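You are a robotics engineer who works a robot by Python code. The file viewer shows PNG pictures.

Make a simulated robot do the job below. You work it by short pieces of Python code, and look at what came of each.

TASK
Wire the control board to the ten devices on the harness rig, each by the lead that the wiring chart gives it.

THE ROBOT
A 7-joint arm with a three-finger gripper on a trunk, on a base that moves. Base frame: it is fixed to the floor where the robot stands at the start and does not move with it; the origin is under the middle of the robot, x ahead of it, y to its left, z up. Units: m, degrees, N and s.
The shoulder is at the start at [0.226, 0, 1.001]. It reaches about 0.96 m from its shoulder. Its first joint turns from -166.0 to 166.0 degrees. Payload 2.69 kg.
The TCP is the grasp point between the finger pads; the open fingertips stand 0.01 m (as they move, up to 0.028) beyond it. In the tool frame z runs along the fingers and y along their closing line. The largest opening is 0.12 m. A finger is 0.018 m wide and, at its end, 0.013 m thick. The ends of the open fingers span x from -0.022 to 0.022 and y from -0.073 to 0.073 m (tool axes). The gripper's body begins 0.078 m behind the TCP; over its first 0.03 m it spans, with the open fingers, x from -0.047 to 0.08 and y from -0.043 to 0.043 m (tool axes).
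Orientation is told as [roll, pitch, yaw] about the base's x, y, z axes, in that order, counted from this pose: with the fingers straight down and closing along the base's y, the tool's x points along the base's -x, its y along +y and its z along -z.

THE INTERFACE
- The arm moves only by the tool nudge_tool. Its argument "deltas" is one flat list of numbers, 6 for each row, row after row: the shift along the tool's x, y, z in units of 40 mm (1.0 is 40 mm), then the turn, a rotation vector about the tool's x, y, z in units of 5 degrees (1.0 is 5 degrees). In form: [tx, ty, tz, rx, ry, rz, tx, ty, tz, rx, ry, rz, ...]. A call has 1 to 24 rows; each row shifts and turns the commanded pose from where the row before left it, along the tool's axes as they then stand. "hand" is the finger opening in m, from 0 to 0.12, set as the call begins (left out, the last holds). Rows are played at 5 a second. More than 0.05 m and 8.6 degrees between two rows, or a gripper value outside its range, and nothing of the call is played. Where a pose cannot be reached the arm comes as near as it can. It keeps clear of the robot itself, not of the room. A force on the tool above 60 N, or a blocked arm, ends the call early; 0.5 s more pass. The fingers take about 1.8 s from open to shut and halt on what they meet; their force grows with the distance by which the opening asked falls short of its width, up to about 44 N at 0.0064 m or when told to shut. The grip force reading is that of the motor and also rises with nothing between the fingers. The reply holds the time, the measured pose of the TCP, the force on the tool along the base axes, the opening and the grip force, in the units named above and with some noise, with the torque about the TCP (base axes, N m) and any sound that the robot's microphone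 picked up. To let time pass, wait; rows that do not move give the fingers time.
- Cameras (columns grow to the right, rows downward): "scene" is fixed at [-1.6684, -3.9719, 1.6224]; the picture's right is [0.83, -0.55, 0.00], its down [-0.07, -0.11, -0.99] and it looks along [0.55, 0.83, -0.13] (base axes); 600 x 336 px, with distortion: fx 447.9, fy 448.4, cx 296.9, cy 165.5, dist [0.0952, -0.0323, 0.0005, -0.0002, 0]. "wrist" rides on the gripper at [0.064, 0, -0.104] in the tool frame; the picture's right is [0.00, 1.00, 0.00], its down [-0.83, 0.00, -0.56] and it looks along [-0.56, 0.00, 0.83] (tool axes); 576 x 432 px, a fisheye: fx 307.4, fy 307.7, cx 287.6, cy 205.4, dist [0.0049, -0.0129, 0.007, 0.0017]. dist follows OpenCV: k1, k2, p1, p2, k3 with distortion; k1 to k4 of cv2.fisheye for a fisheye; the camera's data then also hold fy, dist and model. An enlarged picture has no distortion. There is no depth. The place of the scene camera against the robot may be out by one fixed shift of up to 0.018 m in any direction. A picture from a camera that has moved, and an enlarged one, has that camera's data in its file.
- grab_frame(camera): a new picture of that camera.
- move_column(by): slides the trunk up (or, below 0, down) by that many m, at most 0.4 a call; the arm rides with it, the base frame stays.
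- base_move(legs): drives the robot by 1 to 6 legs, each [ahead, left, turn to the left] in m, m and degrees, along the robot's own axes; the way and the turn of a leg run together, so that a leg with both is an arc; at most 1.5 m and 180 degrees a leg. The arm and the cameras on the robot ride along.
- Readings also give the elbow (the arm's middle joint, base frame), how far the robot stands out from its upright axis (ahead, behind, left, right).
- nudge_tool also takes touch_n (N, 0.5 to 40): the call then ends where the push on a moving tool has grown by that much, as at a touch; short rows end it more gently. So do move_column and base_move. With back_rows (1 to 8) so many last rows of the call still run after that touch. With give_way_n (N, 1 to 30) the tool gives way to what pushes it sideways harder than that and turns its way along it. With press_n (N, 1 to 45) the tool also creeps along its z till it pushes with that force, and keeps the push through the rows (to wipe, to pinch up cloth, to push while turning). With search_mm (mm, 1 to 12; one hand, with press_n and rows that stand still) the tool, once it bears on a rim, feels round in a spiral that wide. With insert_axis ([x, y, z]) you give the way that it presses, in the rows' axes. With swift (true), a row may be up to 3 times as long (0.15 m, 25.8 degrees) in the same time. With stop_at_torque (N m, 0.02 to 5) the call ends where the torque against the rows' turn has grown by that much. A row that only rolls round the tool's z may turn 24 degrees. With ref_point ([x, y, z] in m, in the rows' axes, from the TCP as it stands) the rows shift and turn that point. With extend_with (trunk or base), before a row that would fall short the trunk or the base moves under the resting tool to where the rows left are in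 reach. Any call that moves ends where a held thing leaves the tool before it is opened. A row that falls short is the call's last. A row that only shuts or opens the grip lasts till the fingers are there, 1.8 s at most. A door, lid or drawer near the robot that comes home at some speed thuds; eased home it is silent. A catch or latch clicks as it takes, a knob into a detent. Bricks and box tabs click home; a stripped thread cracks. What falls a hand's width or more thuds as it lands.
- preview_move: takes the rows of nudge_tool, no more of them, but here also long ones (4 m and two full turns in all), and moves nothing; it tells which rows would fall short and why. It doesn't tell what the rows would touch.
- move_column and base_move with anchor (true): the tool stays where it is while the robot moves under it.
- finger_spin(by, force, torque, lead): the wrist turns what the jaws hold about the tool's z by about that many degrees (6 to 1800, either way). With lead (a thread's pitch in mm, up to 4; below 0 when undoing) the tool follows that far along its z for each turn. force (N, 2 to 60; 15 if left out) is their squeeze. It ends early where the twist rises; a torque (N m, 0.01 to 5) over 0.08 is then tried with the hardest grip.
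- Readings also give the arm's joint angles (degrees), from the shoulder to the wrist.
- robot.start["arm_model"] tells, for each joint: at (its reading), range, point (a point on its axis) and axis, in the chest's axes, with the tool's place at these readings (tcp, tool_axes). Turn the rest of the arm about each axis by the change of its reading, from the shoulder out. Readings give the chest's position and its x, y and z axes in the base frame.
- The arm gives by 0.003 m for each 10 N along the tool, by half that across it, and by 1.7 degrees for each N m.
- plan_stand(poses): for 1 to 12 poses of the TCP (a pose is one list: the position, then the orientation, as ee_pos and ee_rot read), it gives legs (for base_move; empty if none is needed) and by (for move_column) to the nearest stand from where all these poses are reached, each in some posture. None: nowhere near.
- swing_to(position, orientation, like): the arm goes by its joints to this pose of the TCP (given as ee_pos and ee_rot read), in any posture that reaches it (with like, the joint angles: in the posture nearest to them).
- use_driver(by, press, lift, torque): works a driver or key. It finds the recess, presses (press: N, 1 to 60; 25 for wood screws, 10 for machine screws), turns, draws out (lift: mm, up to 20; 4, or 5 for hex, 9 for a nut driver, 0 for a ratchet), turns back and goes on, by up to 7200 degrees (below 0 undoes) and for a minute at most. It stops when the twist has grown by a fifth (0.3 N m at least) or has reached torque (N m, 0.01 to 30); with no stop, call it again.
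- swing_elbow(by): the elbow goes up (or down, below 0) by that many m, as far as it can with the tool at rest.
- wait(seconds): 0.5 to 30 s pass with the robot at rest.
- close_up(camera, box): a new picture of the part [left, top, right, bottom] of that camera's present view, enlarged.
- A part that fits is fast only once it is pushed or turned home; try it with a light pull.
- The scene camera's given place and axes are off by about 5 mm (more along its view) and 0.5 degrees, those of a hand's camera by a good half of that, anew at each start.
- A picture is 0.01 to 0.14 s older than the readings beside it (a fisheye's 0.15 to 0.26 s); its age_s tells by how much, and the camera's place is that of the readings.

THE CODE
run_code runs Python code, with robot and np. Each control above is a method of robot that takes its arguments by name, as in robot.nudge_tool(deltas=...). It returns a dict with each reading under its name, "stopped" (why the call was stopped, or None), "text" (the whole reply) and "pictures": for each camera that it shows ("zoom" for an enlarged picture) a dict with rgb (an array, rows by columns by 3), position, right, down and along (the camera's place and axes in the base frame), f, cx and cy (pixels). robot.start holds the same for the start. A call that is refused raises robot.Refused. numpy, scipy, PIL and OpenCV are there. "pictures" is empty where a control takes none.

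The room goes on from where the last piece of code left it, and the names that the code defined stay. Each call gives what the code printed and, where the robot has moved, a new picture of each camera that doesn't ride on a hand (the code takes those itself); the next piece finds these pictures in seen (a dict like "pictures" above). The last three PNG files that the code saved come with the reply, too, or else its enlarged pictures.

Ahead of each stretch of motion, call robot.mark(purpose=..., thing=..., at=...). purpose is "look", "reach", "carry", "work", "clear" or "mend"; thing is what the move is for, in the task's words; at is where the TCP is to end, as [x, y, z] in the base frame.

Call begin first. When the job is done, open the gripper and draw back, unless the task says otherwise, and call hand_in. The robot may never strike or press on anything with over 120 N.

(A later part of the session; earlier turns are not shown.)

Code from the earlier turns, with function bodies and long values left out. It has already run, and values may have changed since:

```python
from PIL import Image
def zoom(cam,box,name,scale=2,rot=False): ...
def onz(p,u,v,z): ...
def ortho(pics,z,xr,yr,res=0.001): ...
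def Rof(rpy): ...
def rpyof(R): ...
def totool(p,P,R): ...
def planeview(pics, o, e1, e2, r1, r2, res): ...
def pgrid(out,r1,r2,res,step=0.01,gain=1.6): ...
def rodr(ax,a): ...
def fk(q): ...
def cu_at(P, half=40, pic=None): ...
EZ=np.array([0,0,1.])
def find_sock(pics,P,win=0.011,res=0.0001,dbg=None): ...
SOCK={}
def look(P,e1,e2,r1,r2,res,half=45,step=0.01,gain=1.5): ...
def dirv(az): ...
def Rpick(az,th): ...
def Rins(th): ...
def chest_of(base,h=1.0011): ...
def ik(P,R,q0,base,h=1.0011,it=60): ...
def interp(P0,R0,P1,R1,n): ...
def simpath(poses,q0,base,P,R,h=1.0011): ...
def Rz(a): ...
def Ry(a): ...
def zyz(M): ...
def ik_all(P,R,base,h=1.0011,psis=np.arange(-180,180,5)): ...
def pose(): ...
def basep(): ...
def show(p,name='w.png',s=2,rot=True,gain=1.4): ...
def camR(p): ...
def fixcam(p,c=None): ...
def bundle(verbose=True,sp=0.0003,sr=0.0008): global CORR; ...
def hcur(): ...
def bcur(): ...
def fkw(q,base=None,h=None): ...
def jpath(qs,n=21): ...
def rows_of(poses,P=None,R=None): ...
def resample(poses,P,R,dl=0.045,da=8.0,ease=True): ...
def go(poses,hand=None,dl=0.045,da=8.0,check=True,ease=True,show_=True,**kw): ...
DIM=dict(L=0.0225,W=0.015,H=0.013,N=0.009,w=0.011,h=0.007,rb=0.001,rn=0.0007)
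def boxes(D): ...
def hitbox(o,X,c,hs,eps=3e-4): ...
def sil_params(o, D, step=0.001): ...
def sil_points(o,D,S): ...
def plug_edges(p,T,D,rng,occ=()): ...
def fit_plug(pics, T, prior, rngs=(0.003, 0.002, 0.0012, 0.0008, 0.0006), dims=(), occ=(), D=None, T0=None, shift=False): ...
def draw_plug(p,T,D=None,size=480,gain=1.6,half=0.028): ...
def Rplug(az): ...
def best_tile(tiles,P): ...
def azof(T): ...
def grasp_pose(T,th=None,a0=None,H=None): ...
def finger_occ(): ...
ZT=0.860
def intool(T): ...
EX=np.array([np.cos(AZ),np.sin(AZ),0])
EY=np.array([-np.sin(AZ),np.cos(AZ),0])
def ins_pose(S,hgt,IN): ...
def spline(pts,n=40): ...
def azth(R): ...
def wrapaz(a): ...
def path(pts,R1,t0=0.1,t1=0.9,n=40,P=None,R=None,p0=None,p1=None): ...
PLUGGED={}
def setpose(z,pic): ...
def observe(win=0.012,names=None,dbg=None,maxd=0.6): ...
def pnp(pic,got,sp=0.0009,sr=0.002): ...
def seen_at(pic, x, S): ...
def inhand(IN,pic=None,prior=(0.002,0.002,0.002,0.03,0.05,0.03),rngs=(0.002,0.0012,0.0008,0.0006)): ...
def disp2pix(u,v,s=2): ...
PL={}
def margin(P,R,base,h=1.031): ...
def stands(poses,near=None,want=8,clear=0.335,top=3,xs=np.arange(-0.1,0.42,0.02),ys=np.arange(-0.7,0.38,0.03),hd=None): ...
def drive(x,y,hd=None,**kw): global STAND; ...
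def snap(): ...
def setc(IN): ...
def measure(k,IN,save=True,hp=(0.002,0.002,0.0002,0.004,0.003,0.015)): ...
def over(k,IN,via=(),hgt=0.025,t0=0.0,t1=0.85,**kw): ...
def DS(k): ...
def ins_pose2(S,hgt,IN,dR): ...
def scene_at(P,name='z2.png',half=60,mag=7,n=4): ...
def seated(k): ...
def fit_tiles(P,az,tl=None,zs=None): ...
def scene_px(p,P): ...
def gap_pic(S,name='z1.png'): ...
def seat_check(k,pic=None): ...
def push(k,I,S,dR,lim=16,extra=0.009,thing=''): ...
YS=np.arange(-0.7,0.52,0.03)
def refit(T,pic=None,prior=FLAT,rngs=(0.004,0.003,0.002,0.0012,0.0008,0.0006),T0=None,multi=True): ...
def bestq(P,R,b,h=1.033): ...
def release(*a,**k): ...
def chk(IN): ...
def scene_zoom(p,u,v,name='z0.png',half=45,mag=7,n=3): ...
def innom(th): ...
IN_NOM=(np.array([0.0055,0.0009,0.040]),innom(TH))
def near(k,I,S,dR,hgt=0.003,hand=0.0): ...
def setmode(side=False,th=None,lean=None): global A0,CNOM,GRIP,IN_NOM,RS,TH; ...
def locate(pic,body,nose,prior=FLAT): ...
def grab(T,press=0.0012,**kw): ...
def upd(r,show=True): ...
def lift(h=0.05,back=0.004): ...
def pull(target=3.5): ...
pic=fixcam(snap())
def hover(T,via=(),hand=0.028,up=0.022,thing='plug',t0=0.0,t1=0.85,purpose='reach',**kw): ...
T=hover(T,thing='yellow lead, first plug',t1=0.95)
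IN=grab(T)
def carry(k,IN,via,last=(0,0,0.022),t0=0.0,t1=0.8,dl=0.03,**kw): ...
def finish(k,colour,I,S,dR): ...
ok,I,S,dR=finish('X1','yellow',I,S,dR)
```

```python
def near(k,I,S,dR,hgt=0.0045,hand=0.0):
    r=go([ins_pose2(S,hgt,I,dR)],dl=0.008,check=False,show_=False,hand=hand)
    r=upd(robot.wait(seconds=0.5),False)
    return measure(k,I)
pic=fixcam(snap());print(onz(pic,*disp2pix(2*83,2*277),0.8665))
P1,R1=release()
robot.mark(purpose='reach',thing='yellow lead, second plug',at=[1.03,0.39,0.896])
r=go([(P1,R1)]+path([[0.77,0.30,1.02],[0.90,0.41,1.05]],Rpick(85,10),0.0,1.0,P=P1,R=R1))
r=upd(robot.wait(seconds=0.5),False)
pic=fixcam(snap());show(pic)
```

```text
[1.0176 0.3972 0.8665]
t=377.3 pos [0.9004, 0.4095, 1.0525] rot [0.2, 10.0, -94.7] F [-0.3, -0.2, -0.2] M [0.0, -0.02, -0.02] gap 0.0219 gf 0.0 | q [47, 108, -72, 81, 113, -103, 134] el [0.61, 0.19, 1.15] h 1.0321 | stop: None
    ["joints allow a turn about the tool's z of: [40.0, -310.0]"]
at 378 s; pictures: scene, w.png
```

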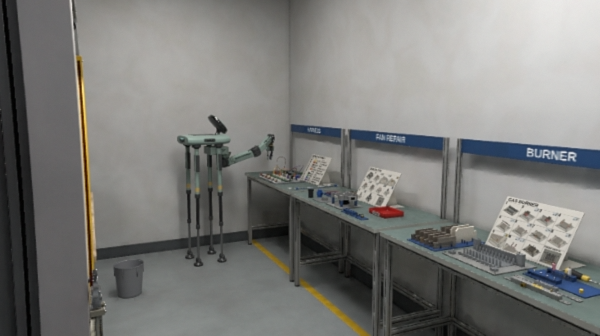

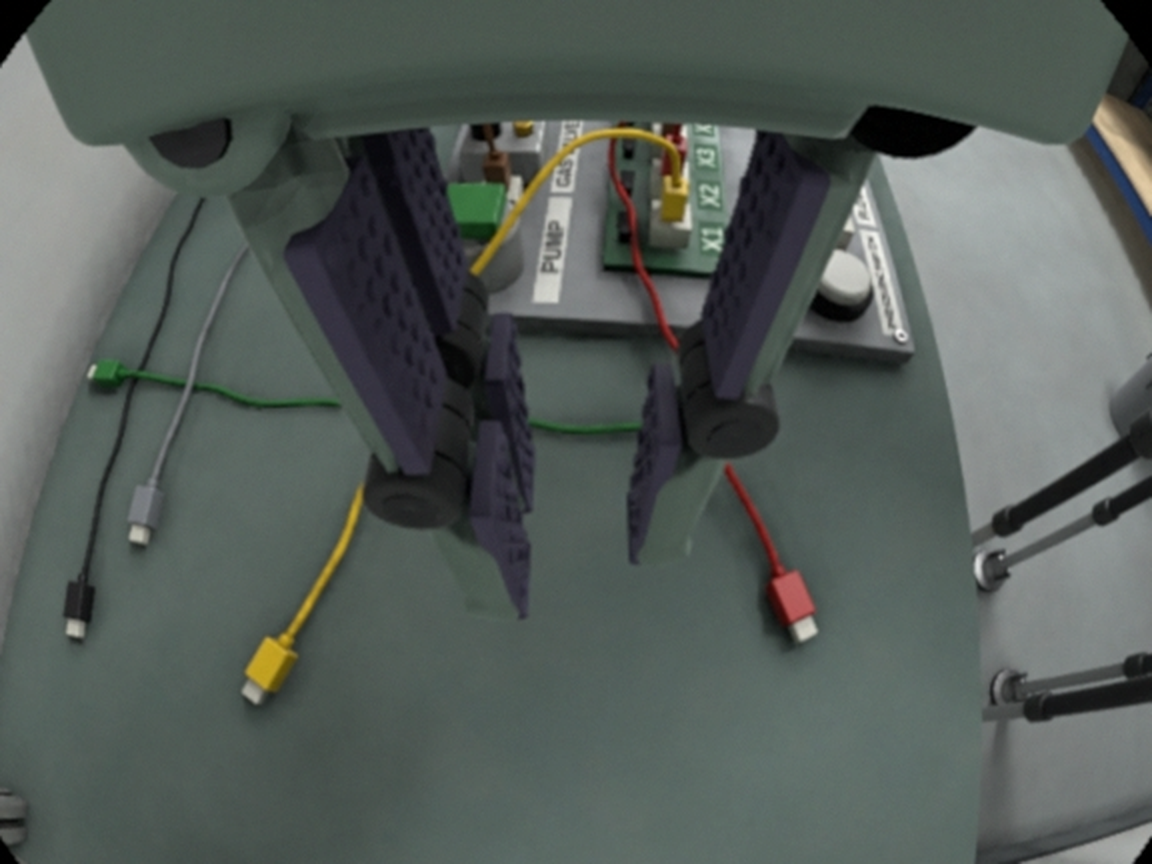

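```python
import inspect
print(pose(), bcur(), PLUGGED)
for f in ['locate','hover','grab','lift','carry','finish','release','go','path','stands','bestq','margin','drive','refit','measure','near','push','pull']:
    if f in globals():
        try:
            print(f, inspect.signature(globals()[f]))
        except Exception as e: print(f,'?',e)
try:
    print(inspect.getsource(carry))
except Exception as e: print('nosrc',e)
pic=fixcam(snap())
show(pic,s=2)
```

```text
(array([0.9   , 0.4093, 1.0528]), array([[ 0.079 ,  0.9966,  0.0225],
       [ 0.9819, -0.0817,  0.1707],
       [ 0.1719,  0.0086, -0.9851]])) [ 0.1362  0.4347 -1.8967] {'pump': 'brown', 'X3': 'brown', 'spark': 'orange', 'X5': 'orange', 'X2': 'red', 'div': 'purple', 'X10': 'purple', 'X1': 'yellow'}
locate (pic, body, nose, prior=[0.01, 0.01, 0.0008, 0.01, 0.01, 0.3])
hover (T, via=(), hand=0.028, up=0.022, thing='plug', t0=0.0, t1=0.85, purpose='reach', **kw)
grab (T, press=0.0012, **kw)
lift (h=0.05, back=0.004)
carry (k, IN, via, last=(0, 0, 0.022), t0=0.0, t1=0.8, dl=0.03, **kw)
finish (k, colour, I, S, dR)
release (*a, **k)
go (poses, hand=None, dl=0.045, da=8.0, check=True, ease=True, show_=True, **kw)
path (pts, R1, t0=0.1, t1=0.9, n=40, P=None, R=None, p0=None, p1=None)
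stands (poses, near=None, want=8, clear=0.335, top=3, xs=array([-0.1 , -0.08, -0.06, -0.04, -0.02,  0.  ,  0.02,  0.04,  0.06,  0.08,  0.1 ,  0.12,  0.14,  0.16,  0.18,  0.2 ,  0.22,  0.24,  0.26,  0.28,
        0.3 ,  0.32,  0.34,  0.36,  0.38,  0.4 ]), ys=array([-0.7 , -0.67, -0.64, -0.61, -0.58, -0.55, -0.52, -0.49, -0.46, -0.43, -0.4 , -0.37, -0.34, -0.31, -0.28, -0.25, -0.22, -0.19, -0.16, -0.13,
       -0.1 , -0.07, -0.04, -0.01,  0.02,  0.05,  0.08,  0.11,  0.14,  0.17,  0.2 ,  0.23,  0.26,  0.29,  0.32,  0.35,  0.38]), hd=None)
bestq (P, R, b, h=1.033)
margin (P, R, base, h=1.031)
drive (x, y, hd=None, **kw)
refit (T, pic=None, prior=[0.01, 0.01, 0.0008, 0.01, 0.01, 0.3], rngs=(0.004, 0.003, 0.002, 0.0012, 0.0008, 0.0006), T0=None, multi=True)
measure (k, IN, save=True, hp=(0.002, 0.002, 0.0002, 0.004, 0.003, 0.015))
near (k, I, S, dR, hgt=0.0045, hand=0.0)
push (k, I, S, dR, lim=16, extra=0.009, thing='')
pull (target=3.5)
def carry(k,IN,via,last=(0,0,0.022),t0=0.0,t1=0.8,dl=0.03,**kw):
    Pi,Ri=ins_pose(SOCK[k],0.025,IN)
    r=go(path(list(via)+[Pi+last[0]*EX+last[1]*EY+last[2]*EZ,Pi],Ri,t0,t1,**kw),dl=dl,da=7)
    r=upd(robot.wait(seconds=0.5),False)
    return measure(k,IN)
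at 378 s; pictures: w.png
```

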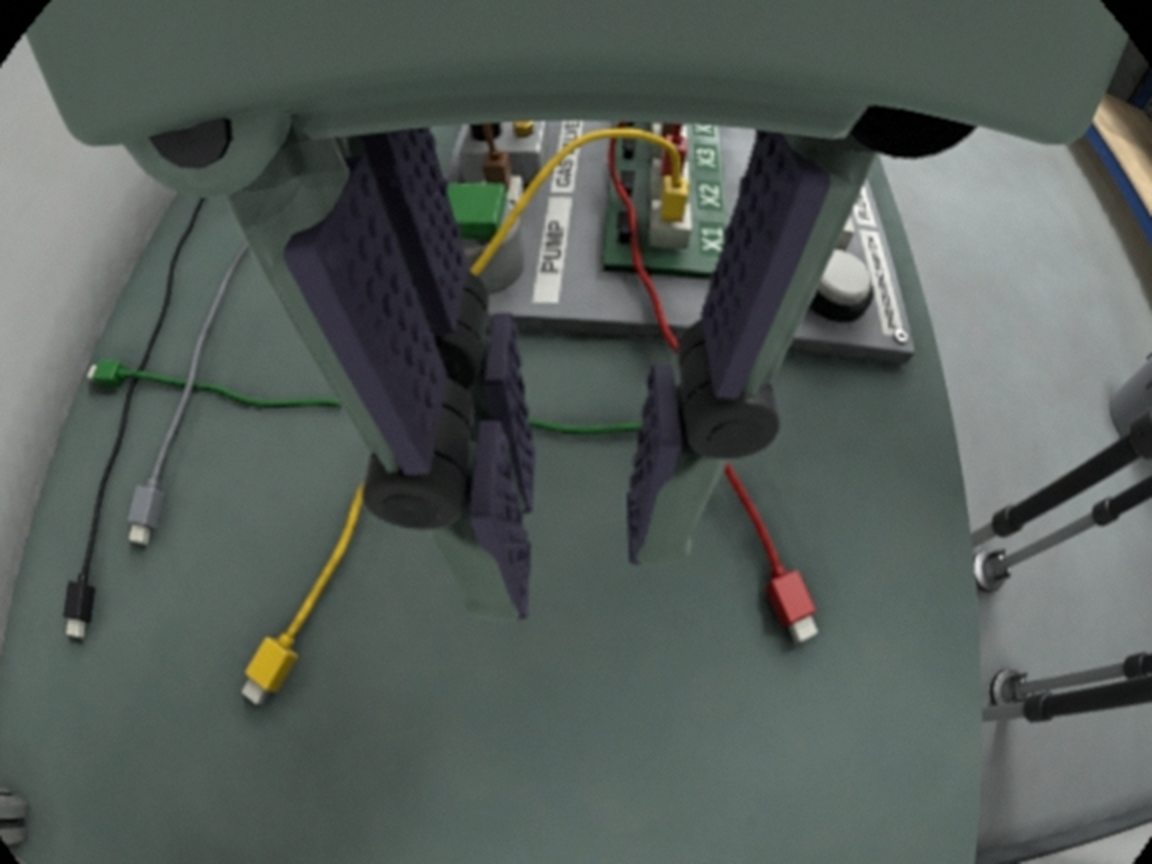

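```python
T,z,info=locate(pic,(271,664),(254,693))
Image.fromarray(draw_plug(z,T,size=400)).save('z0.png')
b=bcur()
print(T[0],azof(T))
Pi,Ri=ins_pose(SOCK['gas'],0.025,IN_NOM)
print(Pi,margin(Pi,Ri,b), margin(Pi-0.035*EZ,Ri,b))
print(margin(T[0]+0.02*EZ,Rpick(azof(T),35),b))
```

```text
plug [1.0701 0.4392 0.8657] az 56.8 tilt [ 0.1 -0.2] {'n': 114, 'med': 0.025, 'inl': 1.0}
[1.0701 0.4392 0.8657] 56.826609691057975
[0.8859 0.0591 0.9629] (np.float64(29.305231257314375), np.float64(0.47871338755900483)) (np.float64(31.76588942296803), np.float64(0.47508543299527956))
(np.float64(24.416532241980924), np.float64(0.6439586693950476))
at 378 s; pictures: z0.png
```

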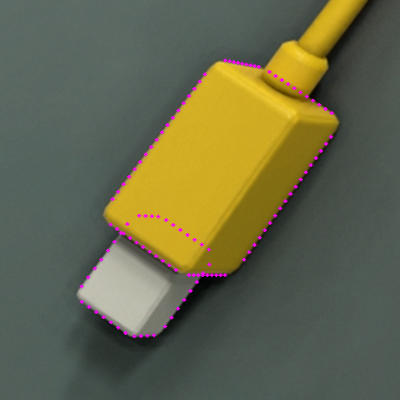

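```python
T=hover(T,thing='yellow lead, second plug',t0=0.0,t1=0.85)
IN=grab(T)
```

```text
t=379.8 pos [1.0541, 0.4175, 0.9198] rot [0.0, 34.9, -123.2] F [-0.9, 0.0, 0.2] M [0.01, -0.01, 0.0] gap 0.0279 gf 0.0 | q [43, 90, -77, 68, 104, -73, 146] el [0.64, 0.2, 1.04] h 1.0324 | stop: None
    ["joints allow a turn about the tool's z of: [30.0, -310.0]"]
plug [1.0691 0.439  0.8671] az 56.8 tilt [-0.1 -0. ] {'n': 113, 'med': 0.027, 'inl': 1.0}
touch dz -1.7 stopped in row 10: t
t=383.8 pos [1.0529, 0.4157, 0.8946] rot [0.2, 35.3, -123.1] F [-1.4, -1.3, 2.7] M [-0.02, 0.03, -0.02] gap 0.016 gf 20.5 | q [44, 88, -78, 70, 104, -71, 145] el [0.64, 0.19, 1.03] h 1.0322 | stop: None
    ['mean force: [0.23, -0.29, 1.76]', "joints allow a turn about the tool's z of: [30.0, -310.0]"]
plug [1.07   0.4402 0.8666] az 57.3 tilt [-0.  -0.7] {'n': 79, 'med': 0.039, 'inl': 1.0}
in hand a,b,c [ 29.68  -0.78 -28.18] nom [ 27.9  -0.9 -29.1] rot [-0.5  0.3  0.5]
at 384 s; pictures: scene, z0.png, z2.png
```

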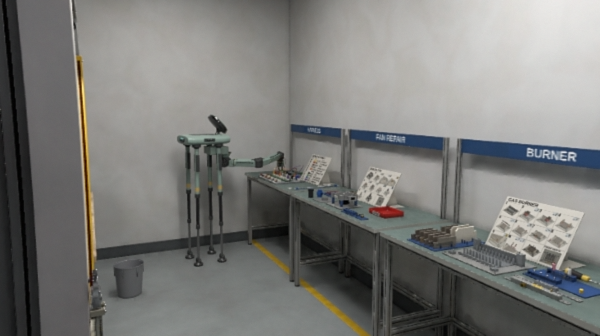

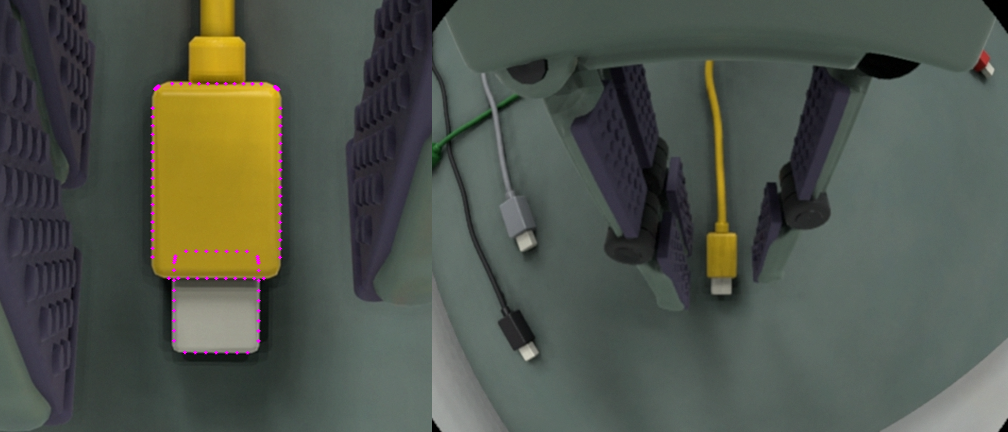

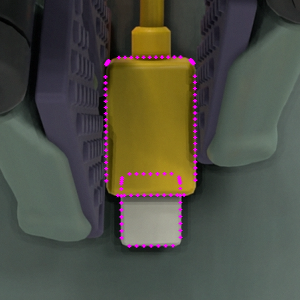

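```python
import time
from scipy.optimize import minimize
from PIL import ImageDraw
NS=26;LL=0.395;l0=LL/NS
def ptrans(T,d):
    for a,b in zip(T[:-1],T[1:]):
        d=d-(b@d)/(1+a@b)*(a+b)
    return d
class Rod:
    # ends: (rear point, plug frame [x=nose,z=top])
    def __init__(s,X,A,B,tw0=None,GJ=0.8,g=250.,obst=()):
        s.X=X.copy();s.A=A;s.B=B;s.GJ=GJ;s.g=g;s.obst=list(obst);s.tool=None;s.th=0.
        s.fix();s.th=s.twist(s.X)
        if tw0 is not None: s.th+=2*np.pi*round((np.radians(tw0)-s.th)/(2*np.pi))
    def fix(s):
        s.X[0]=s.A[0];s.X[1]=s.A[0]-l0*s.A[1][:,0];s.X[-1]=s.B[0];s.X[-2]=s.B[0]-l0*s.B[1][:,0]
    def twist(s,X):
        e=np.diff(X,axis=0);T=e/np.linalg.norm(e,axis=1)[:,None]
        d=ptrans(T,s.A[1][:,2]);m=s.B[1][:,2];a=np.arctan2(np.cross(d,m)@T[-1],d@m)
        return a+2*np.pi*round((s.th-a)/(2*np.pi))
    def en(s,v):
        X=s.X.copy();X[2:-2]=v.reshape(-1,3)*l0
        e=np.diff(X,axis=0);n=np.linalg.norm(e,axis=1)[:,None];T=e/n;G=np.zeros_like(X);ge=np.zeros_like(e)
        c=np.sum(T[:-1]*T[1:],1)[:,None];E=np.sum(2*(1-c)/(1+c))/l0;dc=-4/(1+c)**2/l0
        ge[:-1]+=dc*(T[1:]-c*T[:-1])/n[:-1];ge[1:]+=dc*(T[:-1]-c*T[1:])/n[1:]
        ks=25/l0**3;E+=0.5*ks*np.sum((n-l0)**2);ge+=ks*(n-l0)*T
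        th=s.twist(X);kb=2*np.cross(T[:-1],T[1:])/(1+c);E+=0.5*s.GJ*th**2/LL;m=s.GJ*th/LL
        ge[:-1]+=m*kb/2/n[:-1];ge[1:]+=m*kb/2/n[1:]
        G[1:]+=ge;G[:-1]-=ge
        E+=s.g*l0*np.sum(X[:,2]-0.86);G[:,2]+=s.g*l0
        kc=3/l0**3;p=np.maximum(0,floor_at(X)+0.002-X[:,2]);E+=0.5*kc*np.sum(p**2);G[:,2]-=kc*p
        D=X[:,None]-X[None];d=np.linalg.norm(D,axis=2)+1e-9;p=np.maximum(0,0.0135-d)*(np.abs(np.subtract.outer(range(NS+1),range(NS+1)))>2)
        E+=0.25*kc*np.sum(p**2);G-=kc*np.sum((p/d)[:,:,None]*D,1)
        for C,r in s.obst+([s.tool] if s.tool is not None else []):
            D=X[:,None]-C[None];d=np.linalg.norm(D,axis=2)+1e-9;p=np.maximum(0,r[None]-d);E+=0.5*kc*np.sum(p**2);G-=kc*np.sum((p/d)[:,:,None]*D,1)
        k=0.02/l0**3*0.01;E+=0.5*k*np.sum((X-s.X)**2);G+=k*(X-s.X)
        return E,G[2:-2].ravel()*l0
    def relax(s,it=150):
        s.fix();s.th=s.twist(s.X)
        r=minimize(s.en,s.X[2:-2].ravel()/l0,jac=True,method='L-BFGS-B',options=dict(maxiter=it))
        s.X[2:-2]=r.x.reshape(-1,3)*l0;s.th=s.twist(s.X)
    def hold(s,P,R,IN):
        Rp=R@IN[1];B=(P+R@IN[0]-0.024*Rp[:,0],Rp);w=np.linspace(0,1,NS+1)[:,None]**2
        s.X+=w*(B[0]-s.B[0]);s.B=B;s.tool=tool_balls(P,R);s.relax()
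def floor_at(X):
    u=(X-SOCK['X5'])@EX;v=(X-SOCK['X5'])@EY
    return 0.86+0.03*((abs(u)<0.17)&(abs(v+0.02)<0.27))
def tool_balls(P,R):
    b=[((0,y,z),0.014) for y in(-0.02,0.02) for z in(0.01,-0.005,-0.02,-0.035,-0.05,-0.065)]+[((0,0,z),0.048) for z in(-0.115,-0.15,-0.19,-0.23,-0.27)]+[((0.06,0,-0.1),0.025)]
    return np.array([P+R@np.array(c) for c,r in b]),np.array([r for c,r in b])
def sock_end(k): return (SOCK[k]+0.024*EZ,np.stack([-EZ,np.cross(-EX,-EZ),-EX],1))
def arch(a,b,h=0.16):
    t=np.linspace(0,np.pi,NS+1)[:,None];return a+(b-a)*(1-np.cos(t))/2+h*np.sin(t)*EZ
def draw_rods(rs,name='z1.png',c=(0.85,0.15),sc=900,W=420):
    im=Image.new('RGB',(3*W,W),'white');d=ImageDraw.Draw(im)
    V=[lambda p:(W/2-(p[1]-c[1])*sc,W/2-(p[0]-c[0])*sc),lambda p:(1.5*W-(p[1]-c[1])*sc,W-20-(p[2]-0.86)*sc),lambda p:(2.5*W+(p[0]-c[0])*sc,W-20-(p[2]-0.86)*sc)]
    for f in V:
        for k,S in SOCK.items():
            u,v=f(S);d.ellipse([u-3,v-3,u+3,v+3],fill='grey')
        for X,col in rs:
            if isinstance(X,tuple):
                for p,r in zip(*X):
                    u,v=f(p);r=r*sc;d.ellipse([u-r,v-r,u+r,v+r],outline=col)
            else: d.line([f(p) for p in X],fill=col,width=3)
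    if name: im.save(name)
    return im
br=Rod(arch(sock_end('X3')[0],sock_end('pump')[0]),sock_end('X3'),sock_end('pump'));br.relax(500);print('brown',np.degrees(br.th),br.X[:,2].max())
P,R=pose();Rp=R@IN[1];B=(P+R@IN[0]-0.024*Rp[:,0],Rp);A=sock_end('X1')
t=np.linspace(0,1,NS+1)[:,None];X0=A[0]+(B[0]-A[0])*t+0.06*np.sin(np.pi*t**0.6)*EZ
ye=Rod(X0,A,B);ye.relax(600);print('yellow',np.degrees(ye.th))
v=ye.X[2:-2].ravel()/l0+0.05*np.random.randn(3*(NS-3));E,G=ye.en(v);dv=1e-6*np.random.randn(len(v));print((ye.en(v+dv)[0]-E),G@dv)
draw_rods([(br.X,'brown'),(ye.X,'orange')])
```

```text
brown -107.63316989194826 1.0860841456785233
yellow 39.54693754893505
0.0023823136942837664 0.0023822511934269387
at 384 s; pictures: z1.png
```

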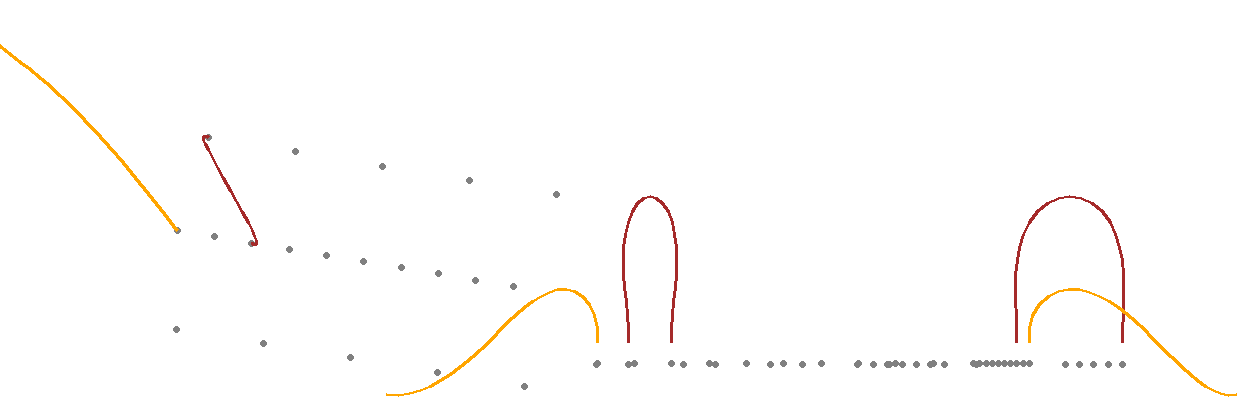

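```python
import copy
def sim(rod,ps,IN,every=None):
    rod=copy.deepcopy(rod);out=[]
    for P,R in ps:
        rod.hold(P,R,IN);out.append((rod.X.copy(),rod.th,rod.tool))
    rod.relax(600);out.append((rod.X.copy(),rod.th,rod.tool))
    return rod,out
def maxk(X):
    e=np.diff(X,axis=0);T=e/np.linalg.norm(e,axis=1)[:,None];return l0/np.arccos(np.sum(T[:-1]*T[1:],1)).max()
def dense(X,r=0.008): return (np.vstack([X,(X[1:]+X[:-1])/2]),np.full(2*len(X)-1,r))
ye.obst=[dense(br.X,0.01)]
Pi,Ri=ins_pose(SOCK['gas'],0.025,IN);P0,R0=pose();L=lift(0.045)
def route(via,last,t0,t1,**kw):
    ps=L+path(via+[Pi+last[0]*EX+last[1]*EY+last[2]*EZ,Pi],Ri,t0,t1,P=L[-1][0],R=L[-1][1],**kw)+[(Pi-0.035*EZ,Ri)]
    return resample(ps,P0,R0,0.008,4,False)
res={}
for nm,ps in dict(A=route([(0.95,0.39,1.02),(0.80,0.33,1.07),(0.70,0.22,1.09),(0.71,0.09,1.11),(0.80,0.035,1.12),(0.87,0.04,1.07)],(0,-0.015,0.03),0,0.6),
                  B=route([(1.01,0.34,1.03),(0.96,0.24,1.12),(0.91,0.13,1.14),(0.885,0.05,1.09)],(0,-0.015,0.03),0,0.8)).items():
    t=time.time();rod,out=sim(ye,ps,IN);res[nm]=(rod,out)
    print(nm,len(ps),time.time()-t,[(round(np.degrees(o[1])),round(maxk(o[0])*1e3)) for o in out[::6]])
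    n=len(out);ims=[draw_rods([(br.X,'brown'),(out[i][2],'green'),(out[i][0],'orange')],None,W=330,sc=650) for i in(n//3,n//2,2*n//3,n-1)]
    Image.fromarray(np.vstack([np.array(i) for i in ims])).save('z%d.png'%(nm=='B'))
```

```text
A 123 18.58850908279419 [(39, 49), (30, 71), (21, 79), (20, 78), (28, 70), (40, 66), (56, 61), (75, 59), (96, 59), (120, 60), (142, 60), (157, 57), (182, 51), (213, 48), (267, 51), (303, 49), (329, 49), (345, 53), (361, 55), (381, 55), (404, 53)]
B 88 12.09890341758728 [(39, 49), (30, 70), (12, 80), (-1, 85), (-9, 83), (-12, 81), (-21, 72), (-40, 55), (-63, 44), (-105, 38), (-167, 42), (-172, 44), (-183, 50), (-178, 49), (-171, 36)]
at 384 s; pictures: z0.png, z1.png
```

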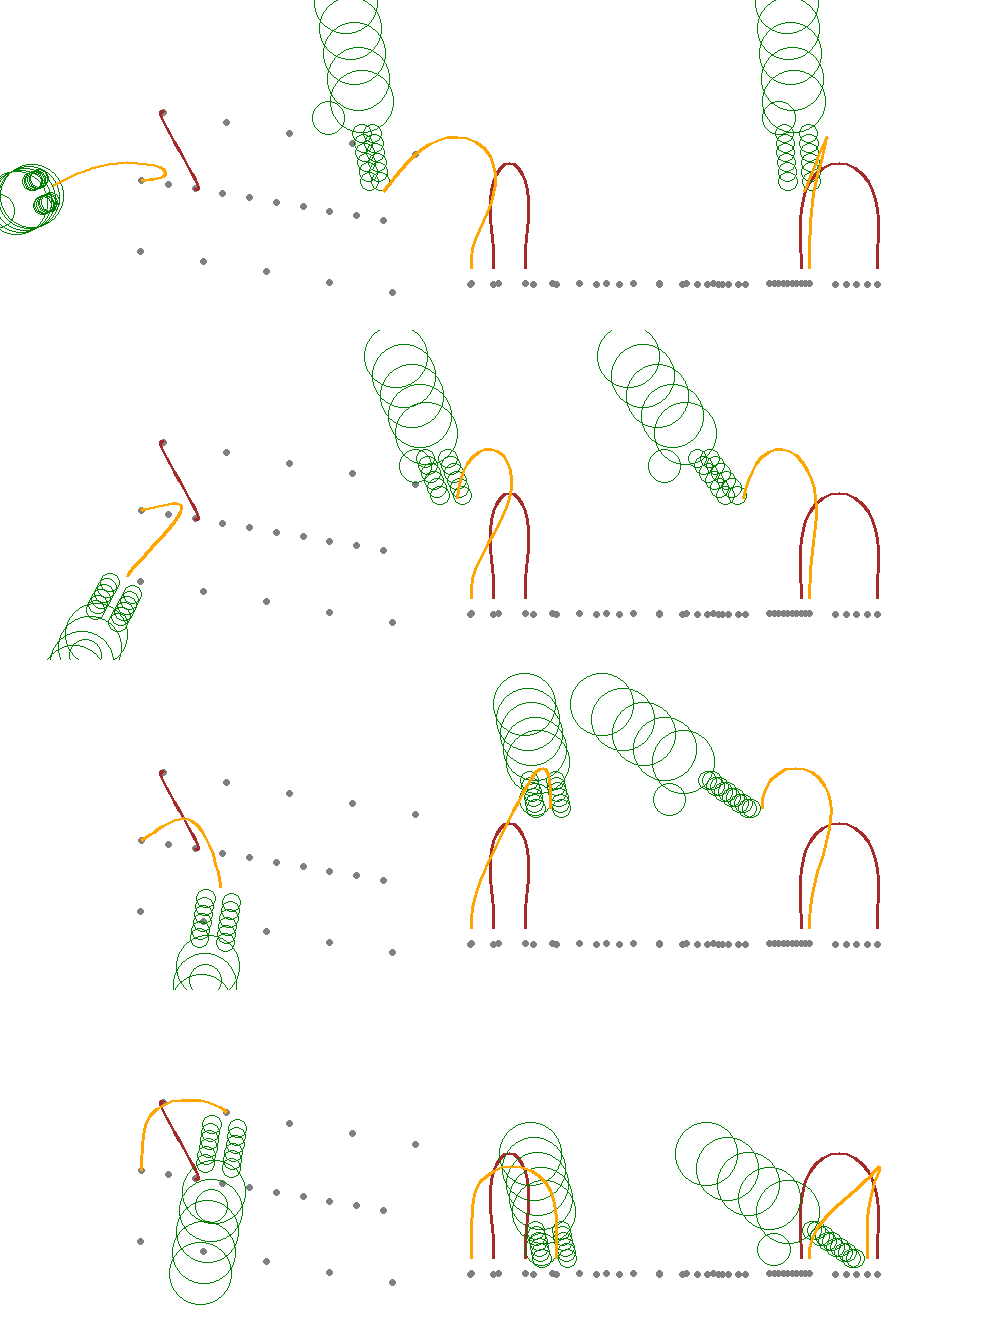

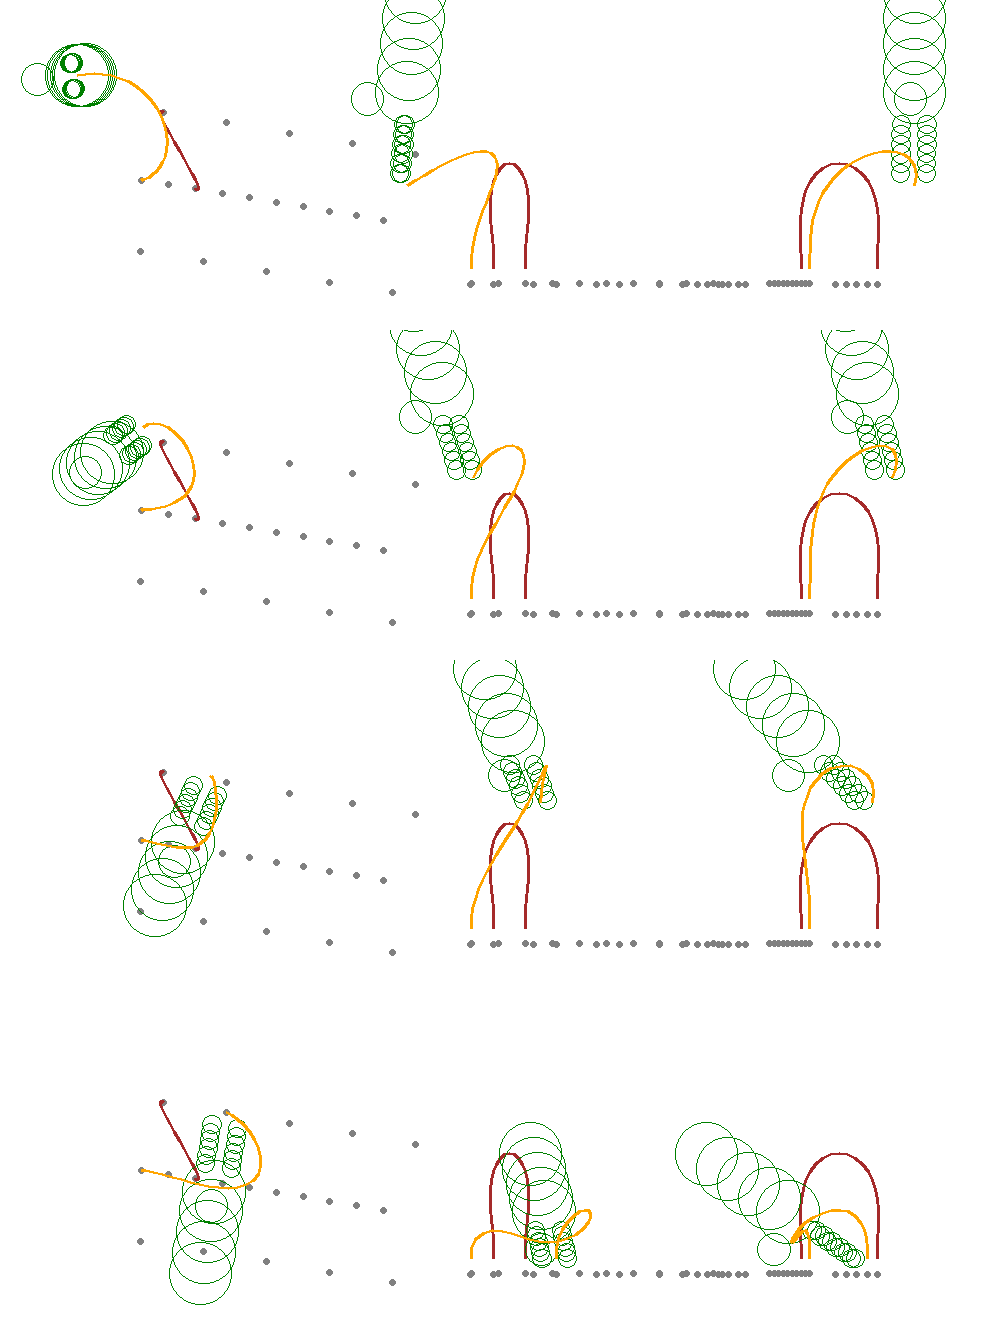

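```python
via=[(0.95,0.39,1.02),(0.81,0.32,1.07),(0.72,0.21,1.09),(0.725,0.09,1.11),(0.80,0.035,1.12),(0.87,0.04,1.07)]
ps=route(via,(0,-0.015,0.03),0,0.65)
b=bcur()
for P,R in ps[::8]: bestq(P,R,b)
sub=ps[4::5][-24:]
print(robot.preview_move(deltas=rows_of(sub))['text'])
```

```text
[1.05 0.42 0.9 ] [57. 35.] -90 [ 45.  95. -87.  69. 114. -65. 143.] 29 [0.63 0.19 1.06]
   [1.03 0.41 0.96] [60. 33.] -100 [ 44.  94. -75.  70. 107. -78. 144.] 28 [0.63 0.19 1.06]
   [0.98 0.4  1.  ] [69. 26.] -100 [ 46.  98. -72.  72. 109. -90. 140.] 25 [0.63 0.19 1.09]
   [0.93 0.38 1.03] [82. 16.] -90 [ 49. 107. -77.  76. 116. -97. 130.] 17 [0.61 0.19 1.14]
   [0.88 0.36 1.05] [95.  5.] -90 [  53.  109.  -72.   84.  113. -106.  122.] 9 [0.58 0.17 1.16]
   [0.82 0.33 1.07] [108.  -6.] -80 [  63.  117.  -72.   96.  114. -105.  109.] 7 [0.53 0.16 1.2 ]
   [0.77 0.29 1.08] [123. -17.] -80 [  75.  116.  -64.  111.  107. -105.   97.] 8 [0.47 0.13 1.21]
   [0.73 0.24 1.08] [137. -28.] -90 [  86.  108.  -54.  123.   97. -106.   82.] 9 [0.4  0.09 1.16]
   [0.72 0.18 1.09] [151. -39.] -100 [ 99.  99. -49. 129.  89. -95.  58.] 18 [0.32 0.08 1.11]
   [0.72 0.12 1.1 ] [162. -48.] -120 [101.  85. -45. 125.  82. -92.  35.] 22 [0.3  0.07 1.02]
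   [0.74 0.06 1.11] [171. -55.] -120 [106.  84. -49. 116.  87. -76.  16.] 31 [0.28 0.08 1.02]
   [0.8  0.04 1.12] [171. -55.] -120 [ 98.  85. -51. 106.  83. -75.  13.] 39 [0.33 0.07 1.03]
   [0.85 0.04 1.09] [171. -55.] -120 [ 91.  83. -54. 102.  76. -74.  14.] 41 [0.37 0.07 1.01]
   [0.88 0.04 1.04] [171. -55.] -110 [ 93.  85. -65. 103.  75. -62.  17.] 39 [0.36 0.07 1.02]
   [0.89 0.05 0.98] [171. -55.] -100 [ 96.  88. -77. 107.  73. -51.  22.] 36 [0.34 0.07 1.03]
every row is in reach
at 384 s; pictures: scene
```

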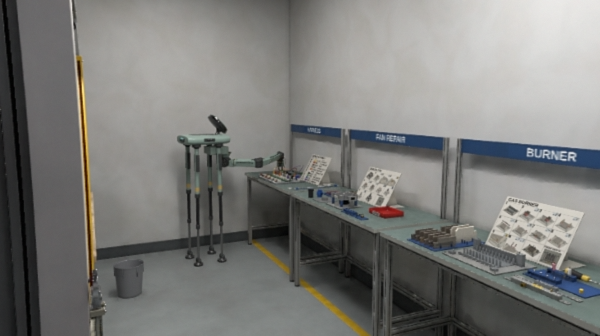

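```python
robot.mark(purpose='carry',thing='yellow lead to the gas valve',at=Pi.tolist())
r=go(lift(0.045),dl=0.015)
I,S,dR=carry('gas',IN,via,last=(0,-0.015,0.03),t0=0,t1=0.65)
p=zoom('scene',[245,150,315,189],'z1.png',1.6)
```

```text
t=385.2 pos [1.0518, 0.4123, 0.9385] rot [0.2, 35.3, -123.1] F [0.6, 0.1, 0.7] M [-0.02, 0.02, 0.02] gap 0.016 gf 20.4 | q [43, 91, -75, 68, 105, -74, 146] el [0.64, 0.2, 1.05] h 1.0321 | stop: None
    ["joints allow a turn about the tool's z of: [30.0, -310.0]"]
t=389.0 pos [0.7244, 0.2284, 1.0875] rot [0.1, -30.9, -39.7] F [0.3, -0.4, -0.9] M [0.0, 0.05, -0.02] gap 0.016 gf 20.0 | q [92, 108, -52, 126, 97, -101, 76] el [0.37, 0.09, 1.16] h 1.0322 | stop: None
    ["joints allow a turn about the tool's z of: [80.0, -240.0]"]
t=392.7 pos [0.8847, 0.0592, 0.9667] rot [0.4, -54.9, -10.0] F [0.7, 0.5, -1.3] M [0.0, -0.01, -0.02] gap 0.016 gf 21.0 | q [92, 73, -66, 109, 64, -65, 18] el [0.37, 0.08, 0.94] h 1.0314 | stop: None
    ["joints allow a turn about the tool's z of: [270.0, -200.0]"]
in hand [ 7.83  0.81 40.93] rot [0.  0.  0.2] {'n': 80, 'med': 0.047, 'inl': 0.9}
pnp ['gas', 'fan'] [0.01 0.  ] | block-pnp [ 0.36 -0.13 -0.66] 85 0.96 | tip-pnp [-2.19 -0.91 25.95]
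at 393 s; pictures: scene, z0.png, z1.png
```

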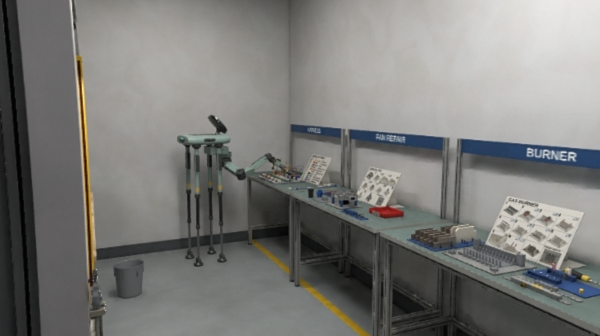

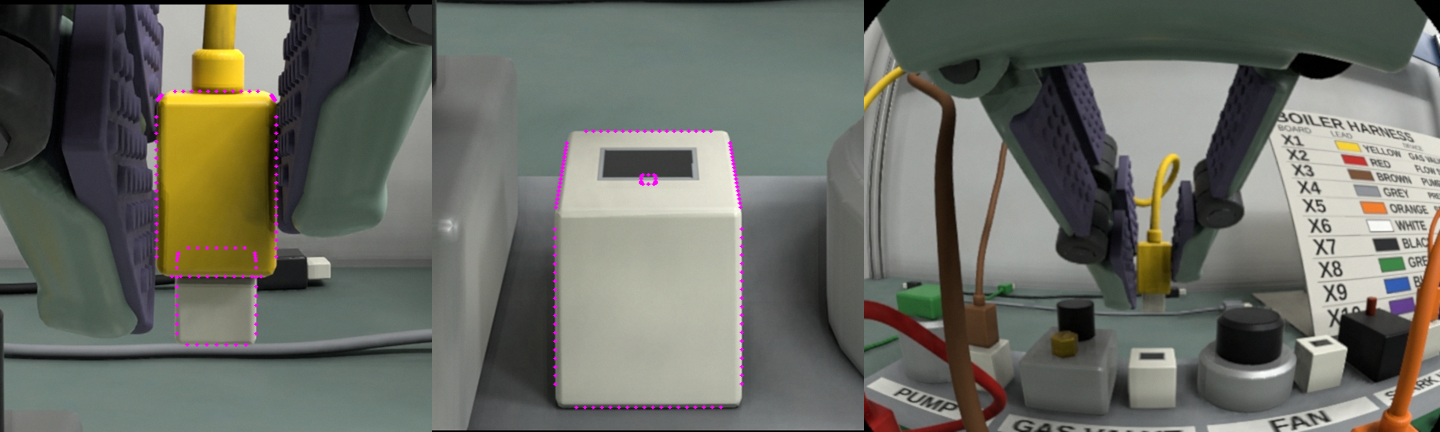

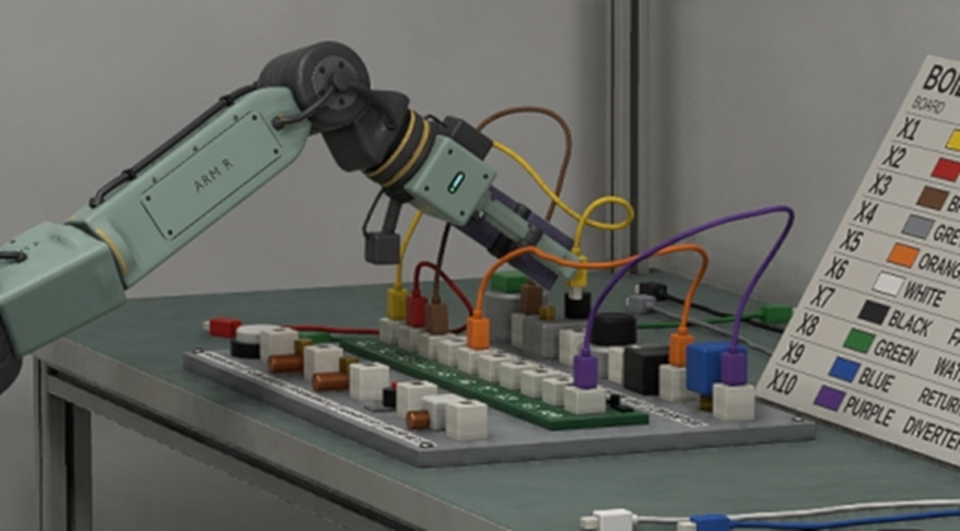

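```python
ok,I,S,dR=finish('gas','yellow',I,S,dR)
```

```text
in hand [ 7.86  0.88 40.85] rot [0.1 0.  0.2] {'n': 79, 'med': 0.058, 'inl': 0.85}
pnp ['gas', 'fan'] [0.   0.01] | block-pnp [ 0.57 -0.24 -0.66] 69 1.0 | tip-pnp [ 1.15 -1.23  3.95]
t=399.2 pos [0.8848, 0.0598, 0.9284] rot [0.0, -56.1, -9.2] F [-0.1, -0.2, 15.2] M [-0.04, -0.35, -0.01] gap 0.016 gf 43.8 | q [94, 68, -69, 110, 60, -62, 16] el [0.36, 0.09, 0.91] h 1.0326 | stop: None
    ['mean force: [0.46, -0.38, 15.01]', "joints allow a turn about the tool's z of: [180.0, -210.0]", 'heard: snap']
tip depth mm 10.7
snap True
pull -0.6 N after 8.0 mm []
pull 1.8 N after 1.7 mm []
pull 3.6 N after 0.7 mm []
at 403 s; pictures: scene, z0.png, z1.png
```

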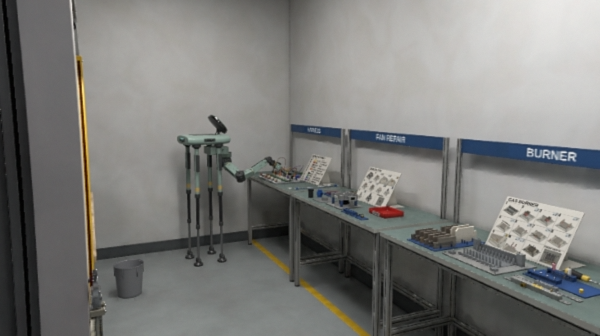

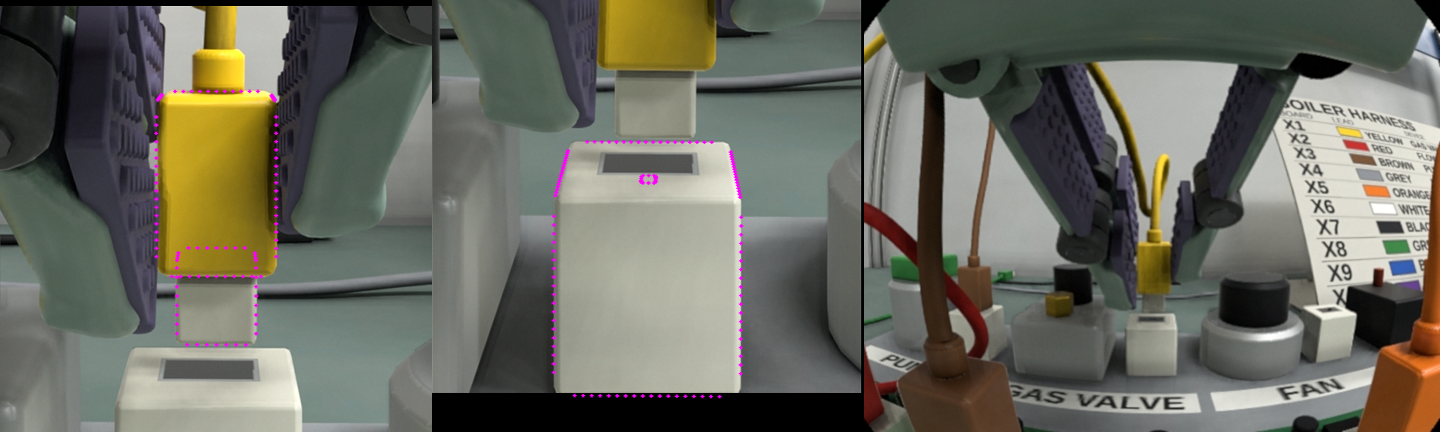

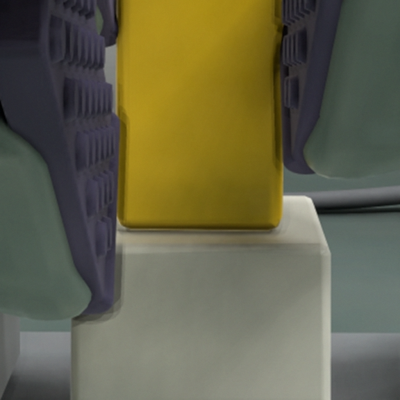

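```python
print(list(PL))
T=PL['greyL'];Pg,Rg=grasp_pose(T)
Px,Rx=ins_pose(SOCK['X4'],0.0,IN_NOM)
print(Pg,Px)
print('pick',stands([(Pg,Rg),(Pg+[0,0,0.06],Rg)],want=12,ys=YS,top=4))
hang=[(np.array([1.05,0.36,1.25]),Rpick(95,55)),(np.array([0.9,0.4,1.36]),Rpick(110,67)),(np.array([0.72,0.42,1.34]),Rpick(120,67)),(np.array([0.73,0.30,1.22]),Rpick(130,55)),(np.array([0.74,0.2,1.12]),Rpick(155,15)),(np.array([0.75,0.1,1.05]),Rpick(171,-40)),(Px,Rx)]
for b in [(0.14,0.435,0),(0.2,0.4,0),(0.1,0.35,0),(0.05,0.35,0),(0.0,0.35,0),(0.05,0.2,0),(0.05,0.1,0)]:
    print(b,[tuple(np.round(margin(P,R,b),2)) for P,R in [(Pg,Rg)]+hang].__repr__().replace('np.float64',''))
```

```text
['brownL', 'greyL', 'blackL', 'orangeF', 'greenN', 'redR', 'orangeN', 'yellowN', 'purpleN', 'redL', 'whiteN', 'blueN']
[1.1587 0.3243 0.897 ] [0.7775 0.0658 0.938 ]
pick [(np.float64(0.28), np.float64(0.38), np.float64(0.15), [[16.91, 0.66], [13.71, 0.67]]), (np.float64(0.3), np.float64(0.44), np.float64(0.16), [[16.77, 0.66], [13.57, 0.67]]), (np.float64(0.3), np.float64(0.41), np.float64(0.16), [[20.91, 0.65], [17.66, 0.66]]), (np.float64(0.28), np.float64(0.35), np.float64(0.17), [[19.95, 0.66], [16.71, 0.66]])]
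(0.14, 0.435, 0) [((-99.0), (0.81)), ((-99.0), (0.83)), ((-99.0), (0.78)), ((-2.68), (0.64)), ((-15.9), (0.65)), ((-2.39), (0.59)), ((30.28), (0.44)), ((24.07), (0.41))]
(0.2, 0.4, 0) [((-99.0), (0.75)), ((-99.0), (0.77)), ((-9.71), (0.72)), ((-2.65), (0.59)), ((-8.74), (0.59)), ((-2.58), (0.54)), ((19.7), (0.38)), ((12.87), (0.35))]
(0.1, 0.35, 0) [((-99.0), (0.83)), ((-99.0), (0.84)), ((-99.0), (0.79)), ((-4.31), (0.65)), ((-8.98), (0.65)), ((-2.41), (0.59)), ((24.43), (0.41)), ((16.57), (0.37))]
(0.05, 0.35, 0) [((-99.0), (0.88)), ((-99.0), (0.89)), ((-99.0), (0.83)), ((-3.37), (0.69)), ((-14.97), (0.69)), ((-1.43), (0.63)), ((27.79), (0.44)), ((23.53), (0.4))]
(0.0, 0.35, 0) [((-99.0), (0.93)), ((-99.0), (0.93)), ((-99.0), (0.87)), ((-99.0), (0.73)), ((-99.0), (0.73)), ((-3.6), (0.67)), ((28.16), (0.48)), ((31.11), (0.44))]
(0.05, 0.2, 0) [((-99.0), (0.87)), ((-99.0), (0.87)), ((-99.0), (0.82)), ((4.99), (0.68)), ((-0.24), (0.66)), ((0.2), (0.61)), ((20.75), (0.39)), ((10.16), (0.33))]
(0.05, 0.1, 0) [((-99.0), (0.87)), ((-99.0), (0.87)), ((-99.0), (0.82)), ((3.9), (0.7)), ((7.19), (0.66)), ((2.67), (0.61)), ((19.47), (0.38)), ((7.26), (0.31))]
at 403 s; pictures: none, as the robot has not moved
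```

```python
P1,R1=release(hand=0.0195)
robot.mark(purpose='reach',thing='grey lead, first plug',at=Pg.tolist())
r=go([(P1,R1)]+path([(0.805,0.06,1.03),(0.77,0.10,1.13),(0.82,0.24,1.17),(0.94,0.37,1.09)],Rpick(84,14),0.25,1,P=P1,R=R1))
pic=fixcam(snap());show(pic)
p=zoom('scene',[245,150,315,189],'z1.png',1.6)
```

```text
t=408.4 pos [0.9371, 0.3718, 1.091] rot [0.4, 14.1, -96.1] F [-0.5, -1.1, 0.0] M [0.0, -0.01, 0.04] gap 0.0202 gf 0.0 | q [45, 113, -76, 65, 118, -104, 124] el [0.61, 0.21, 1.18] h 1.032 | stop: None
    ["joints allow a turn about the tool's z of: [50.0, -300.0]"]
at 408 s; pictures: scene, w.png, z1.png
```

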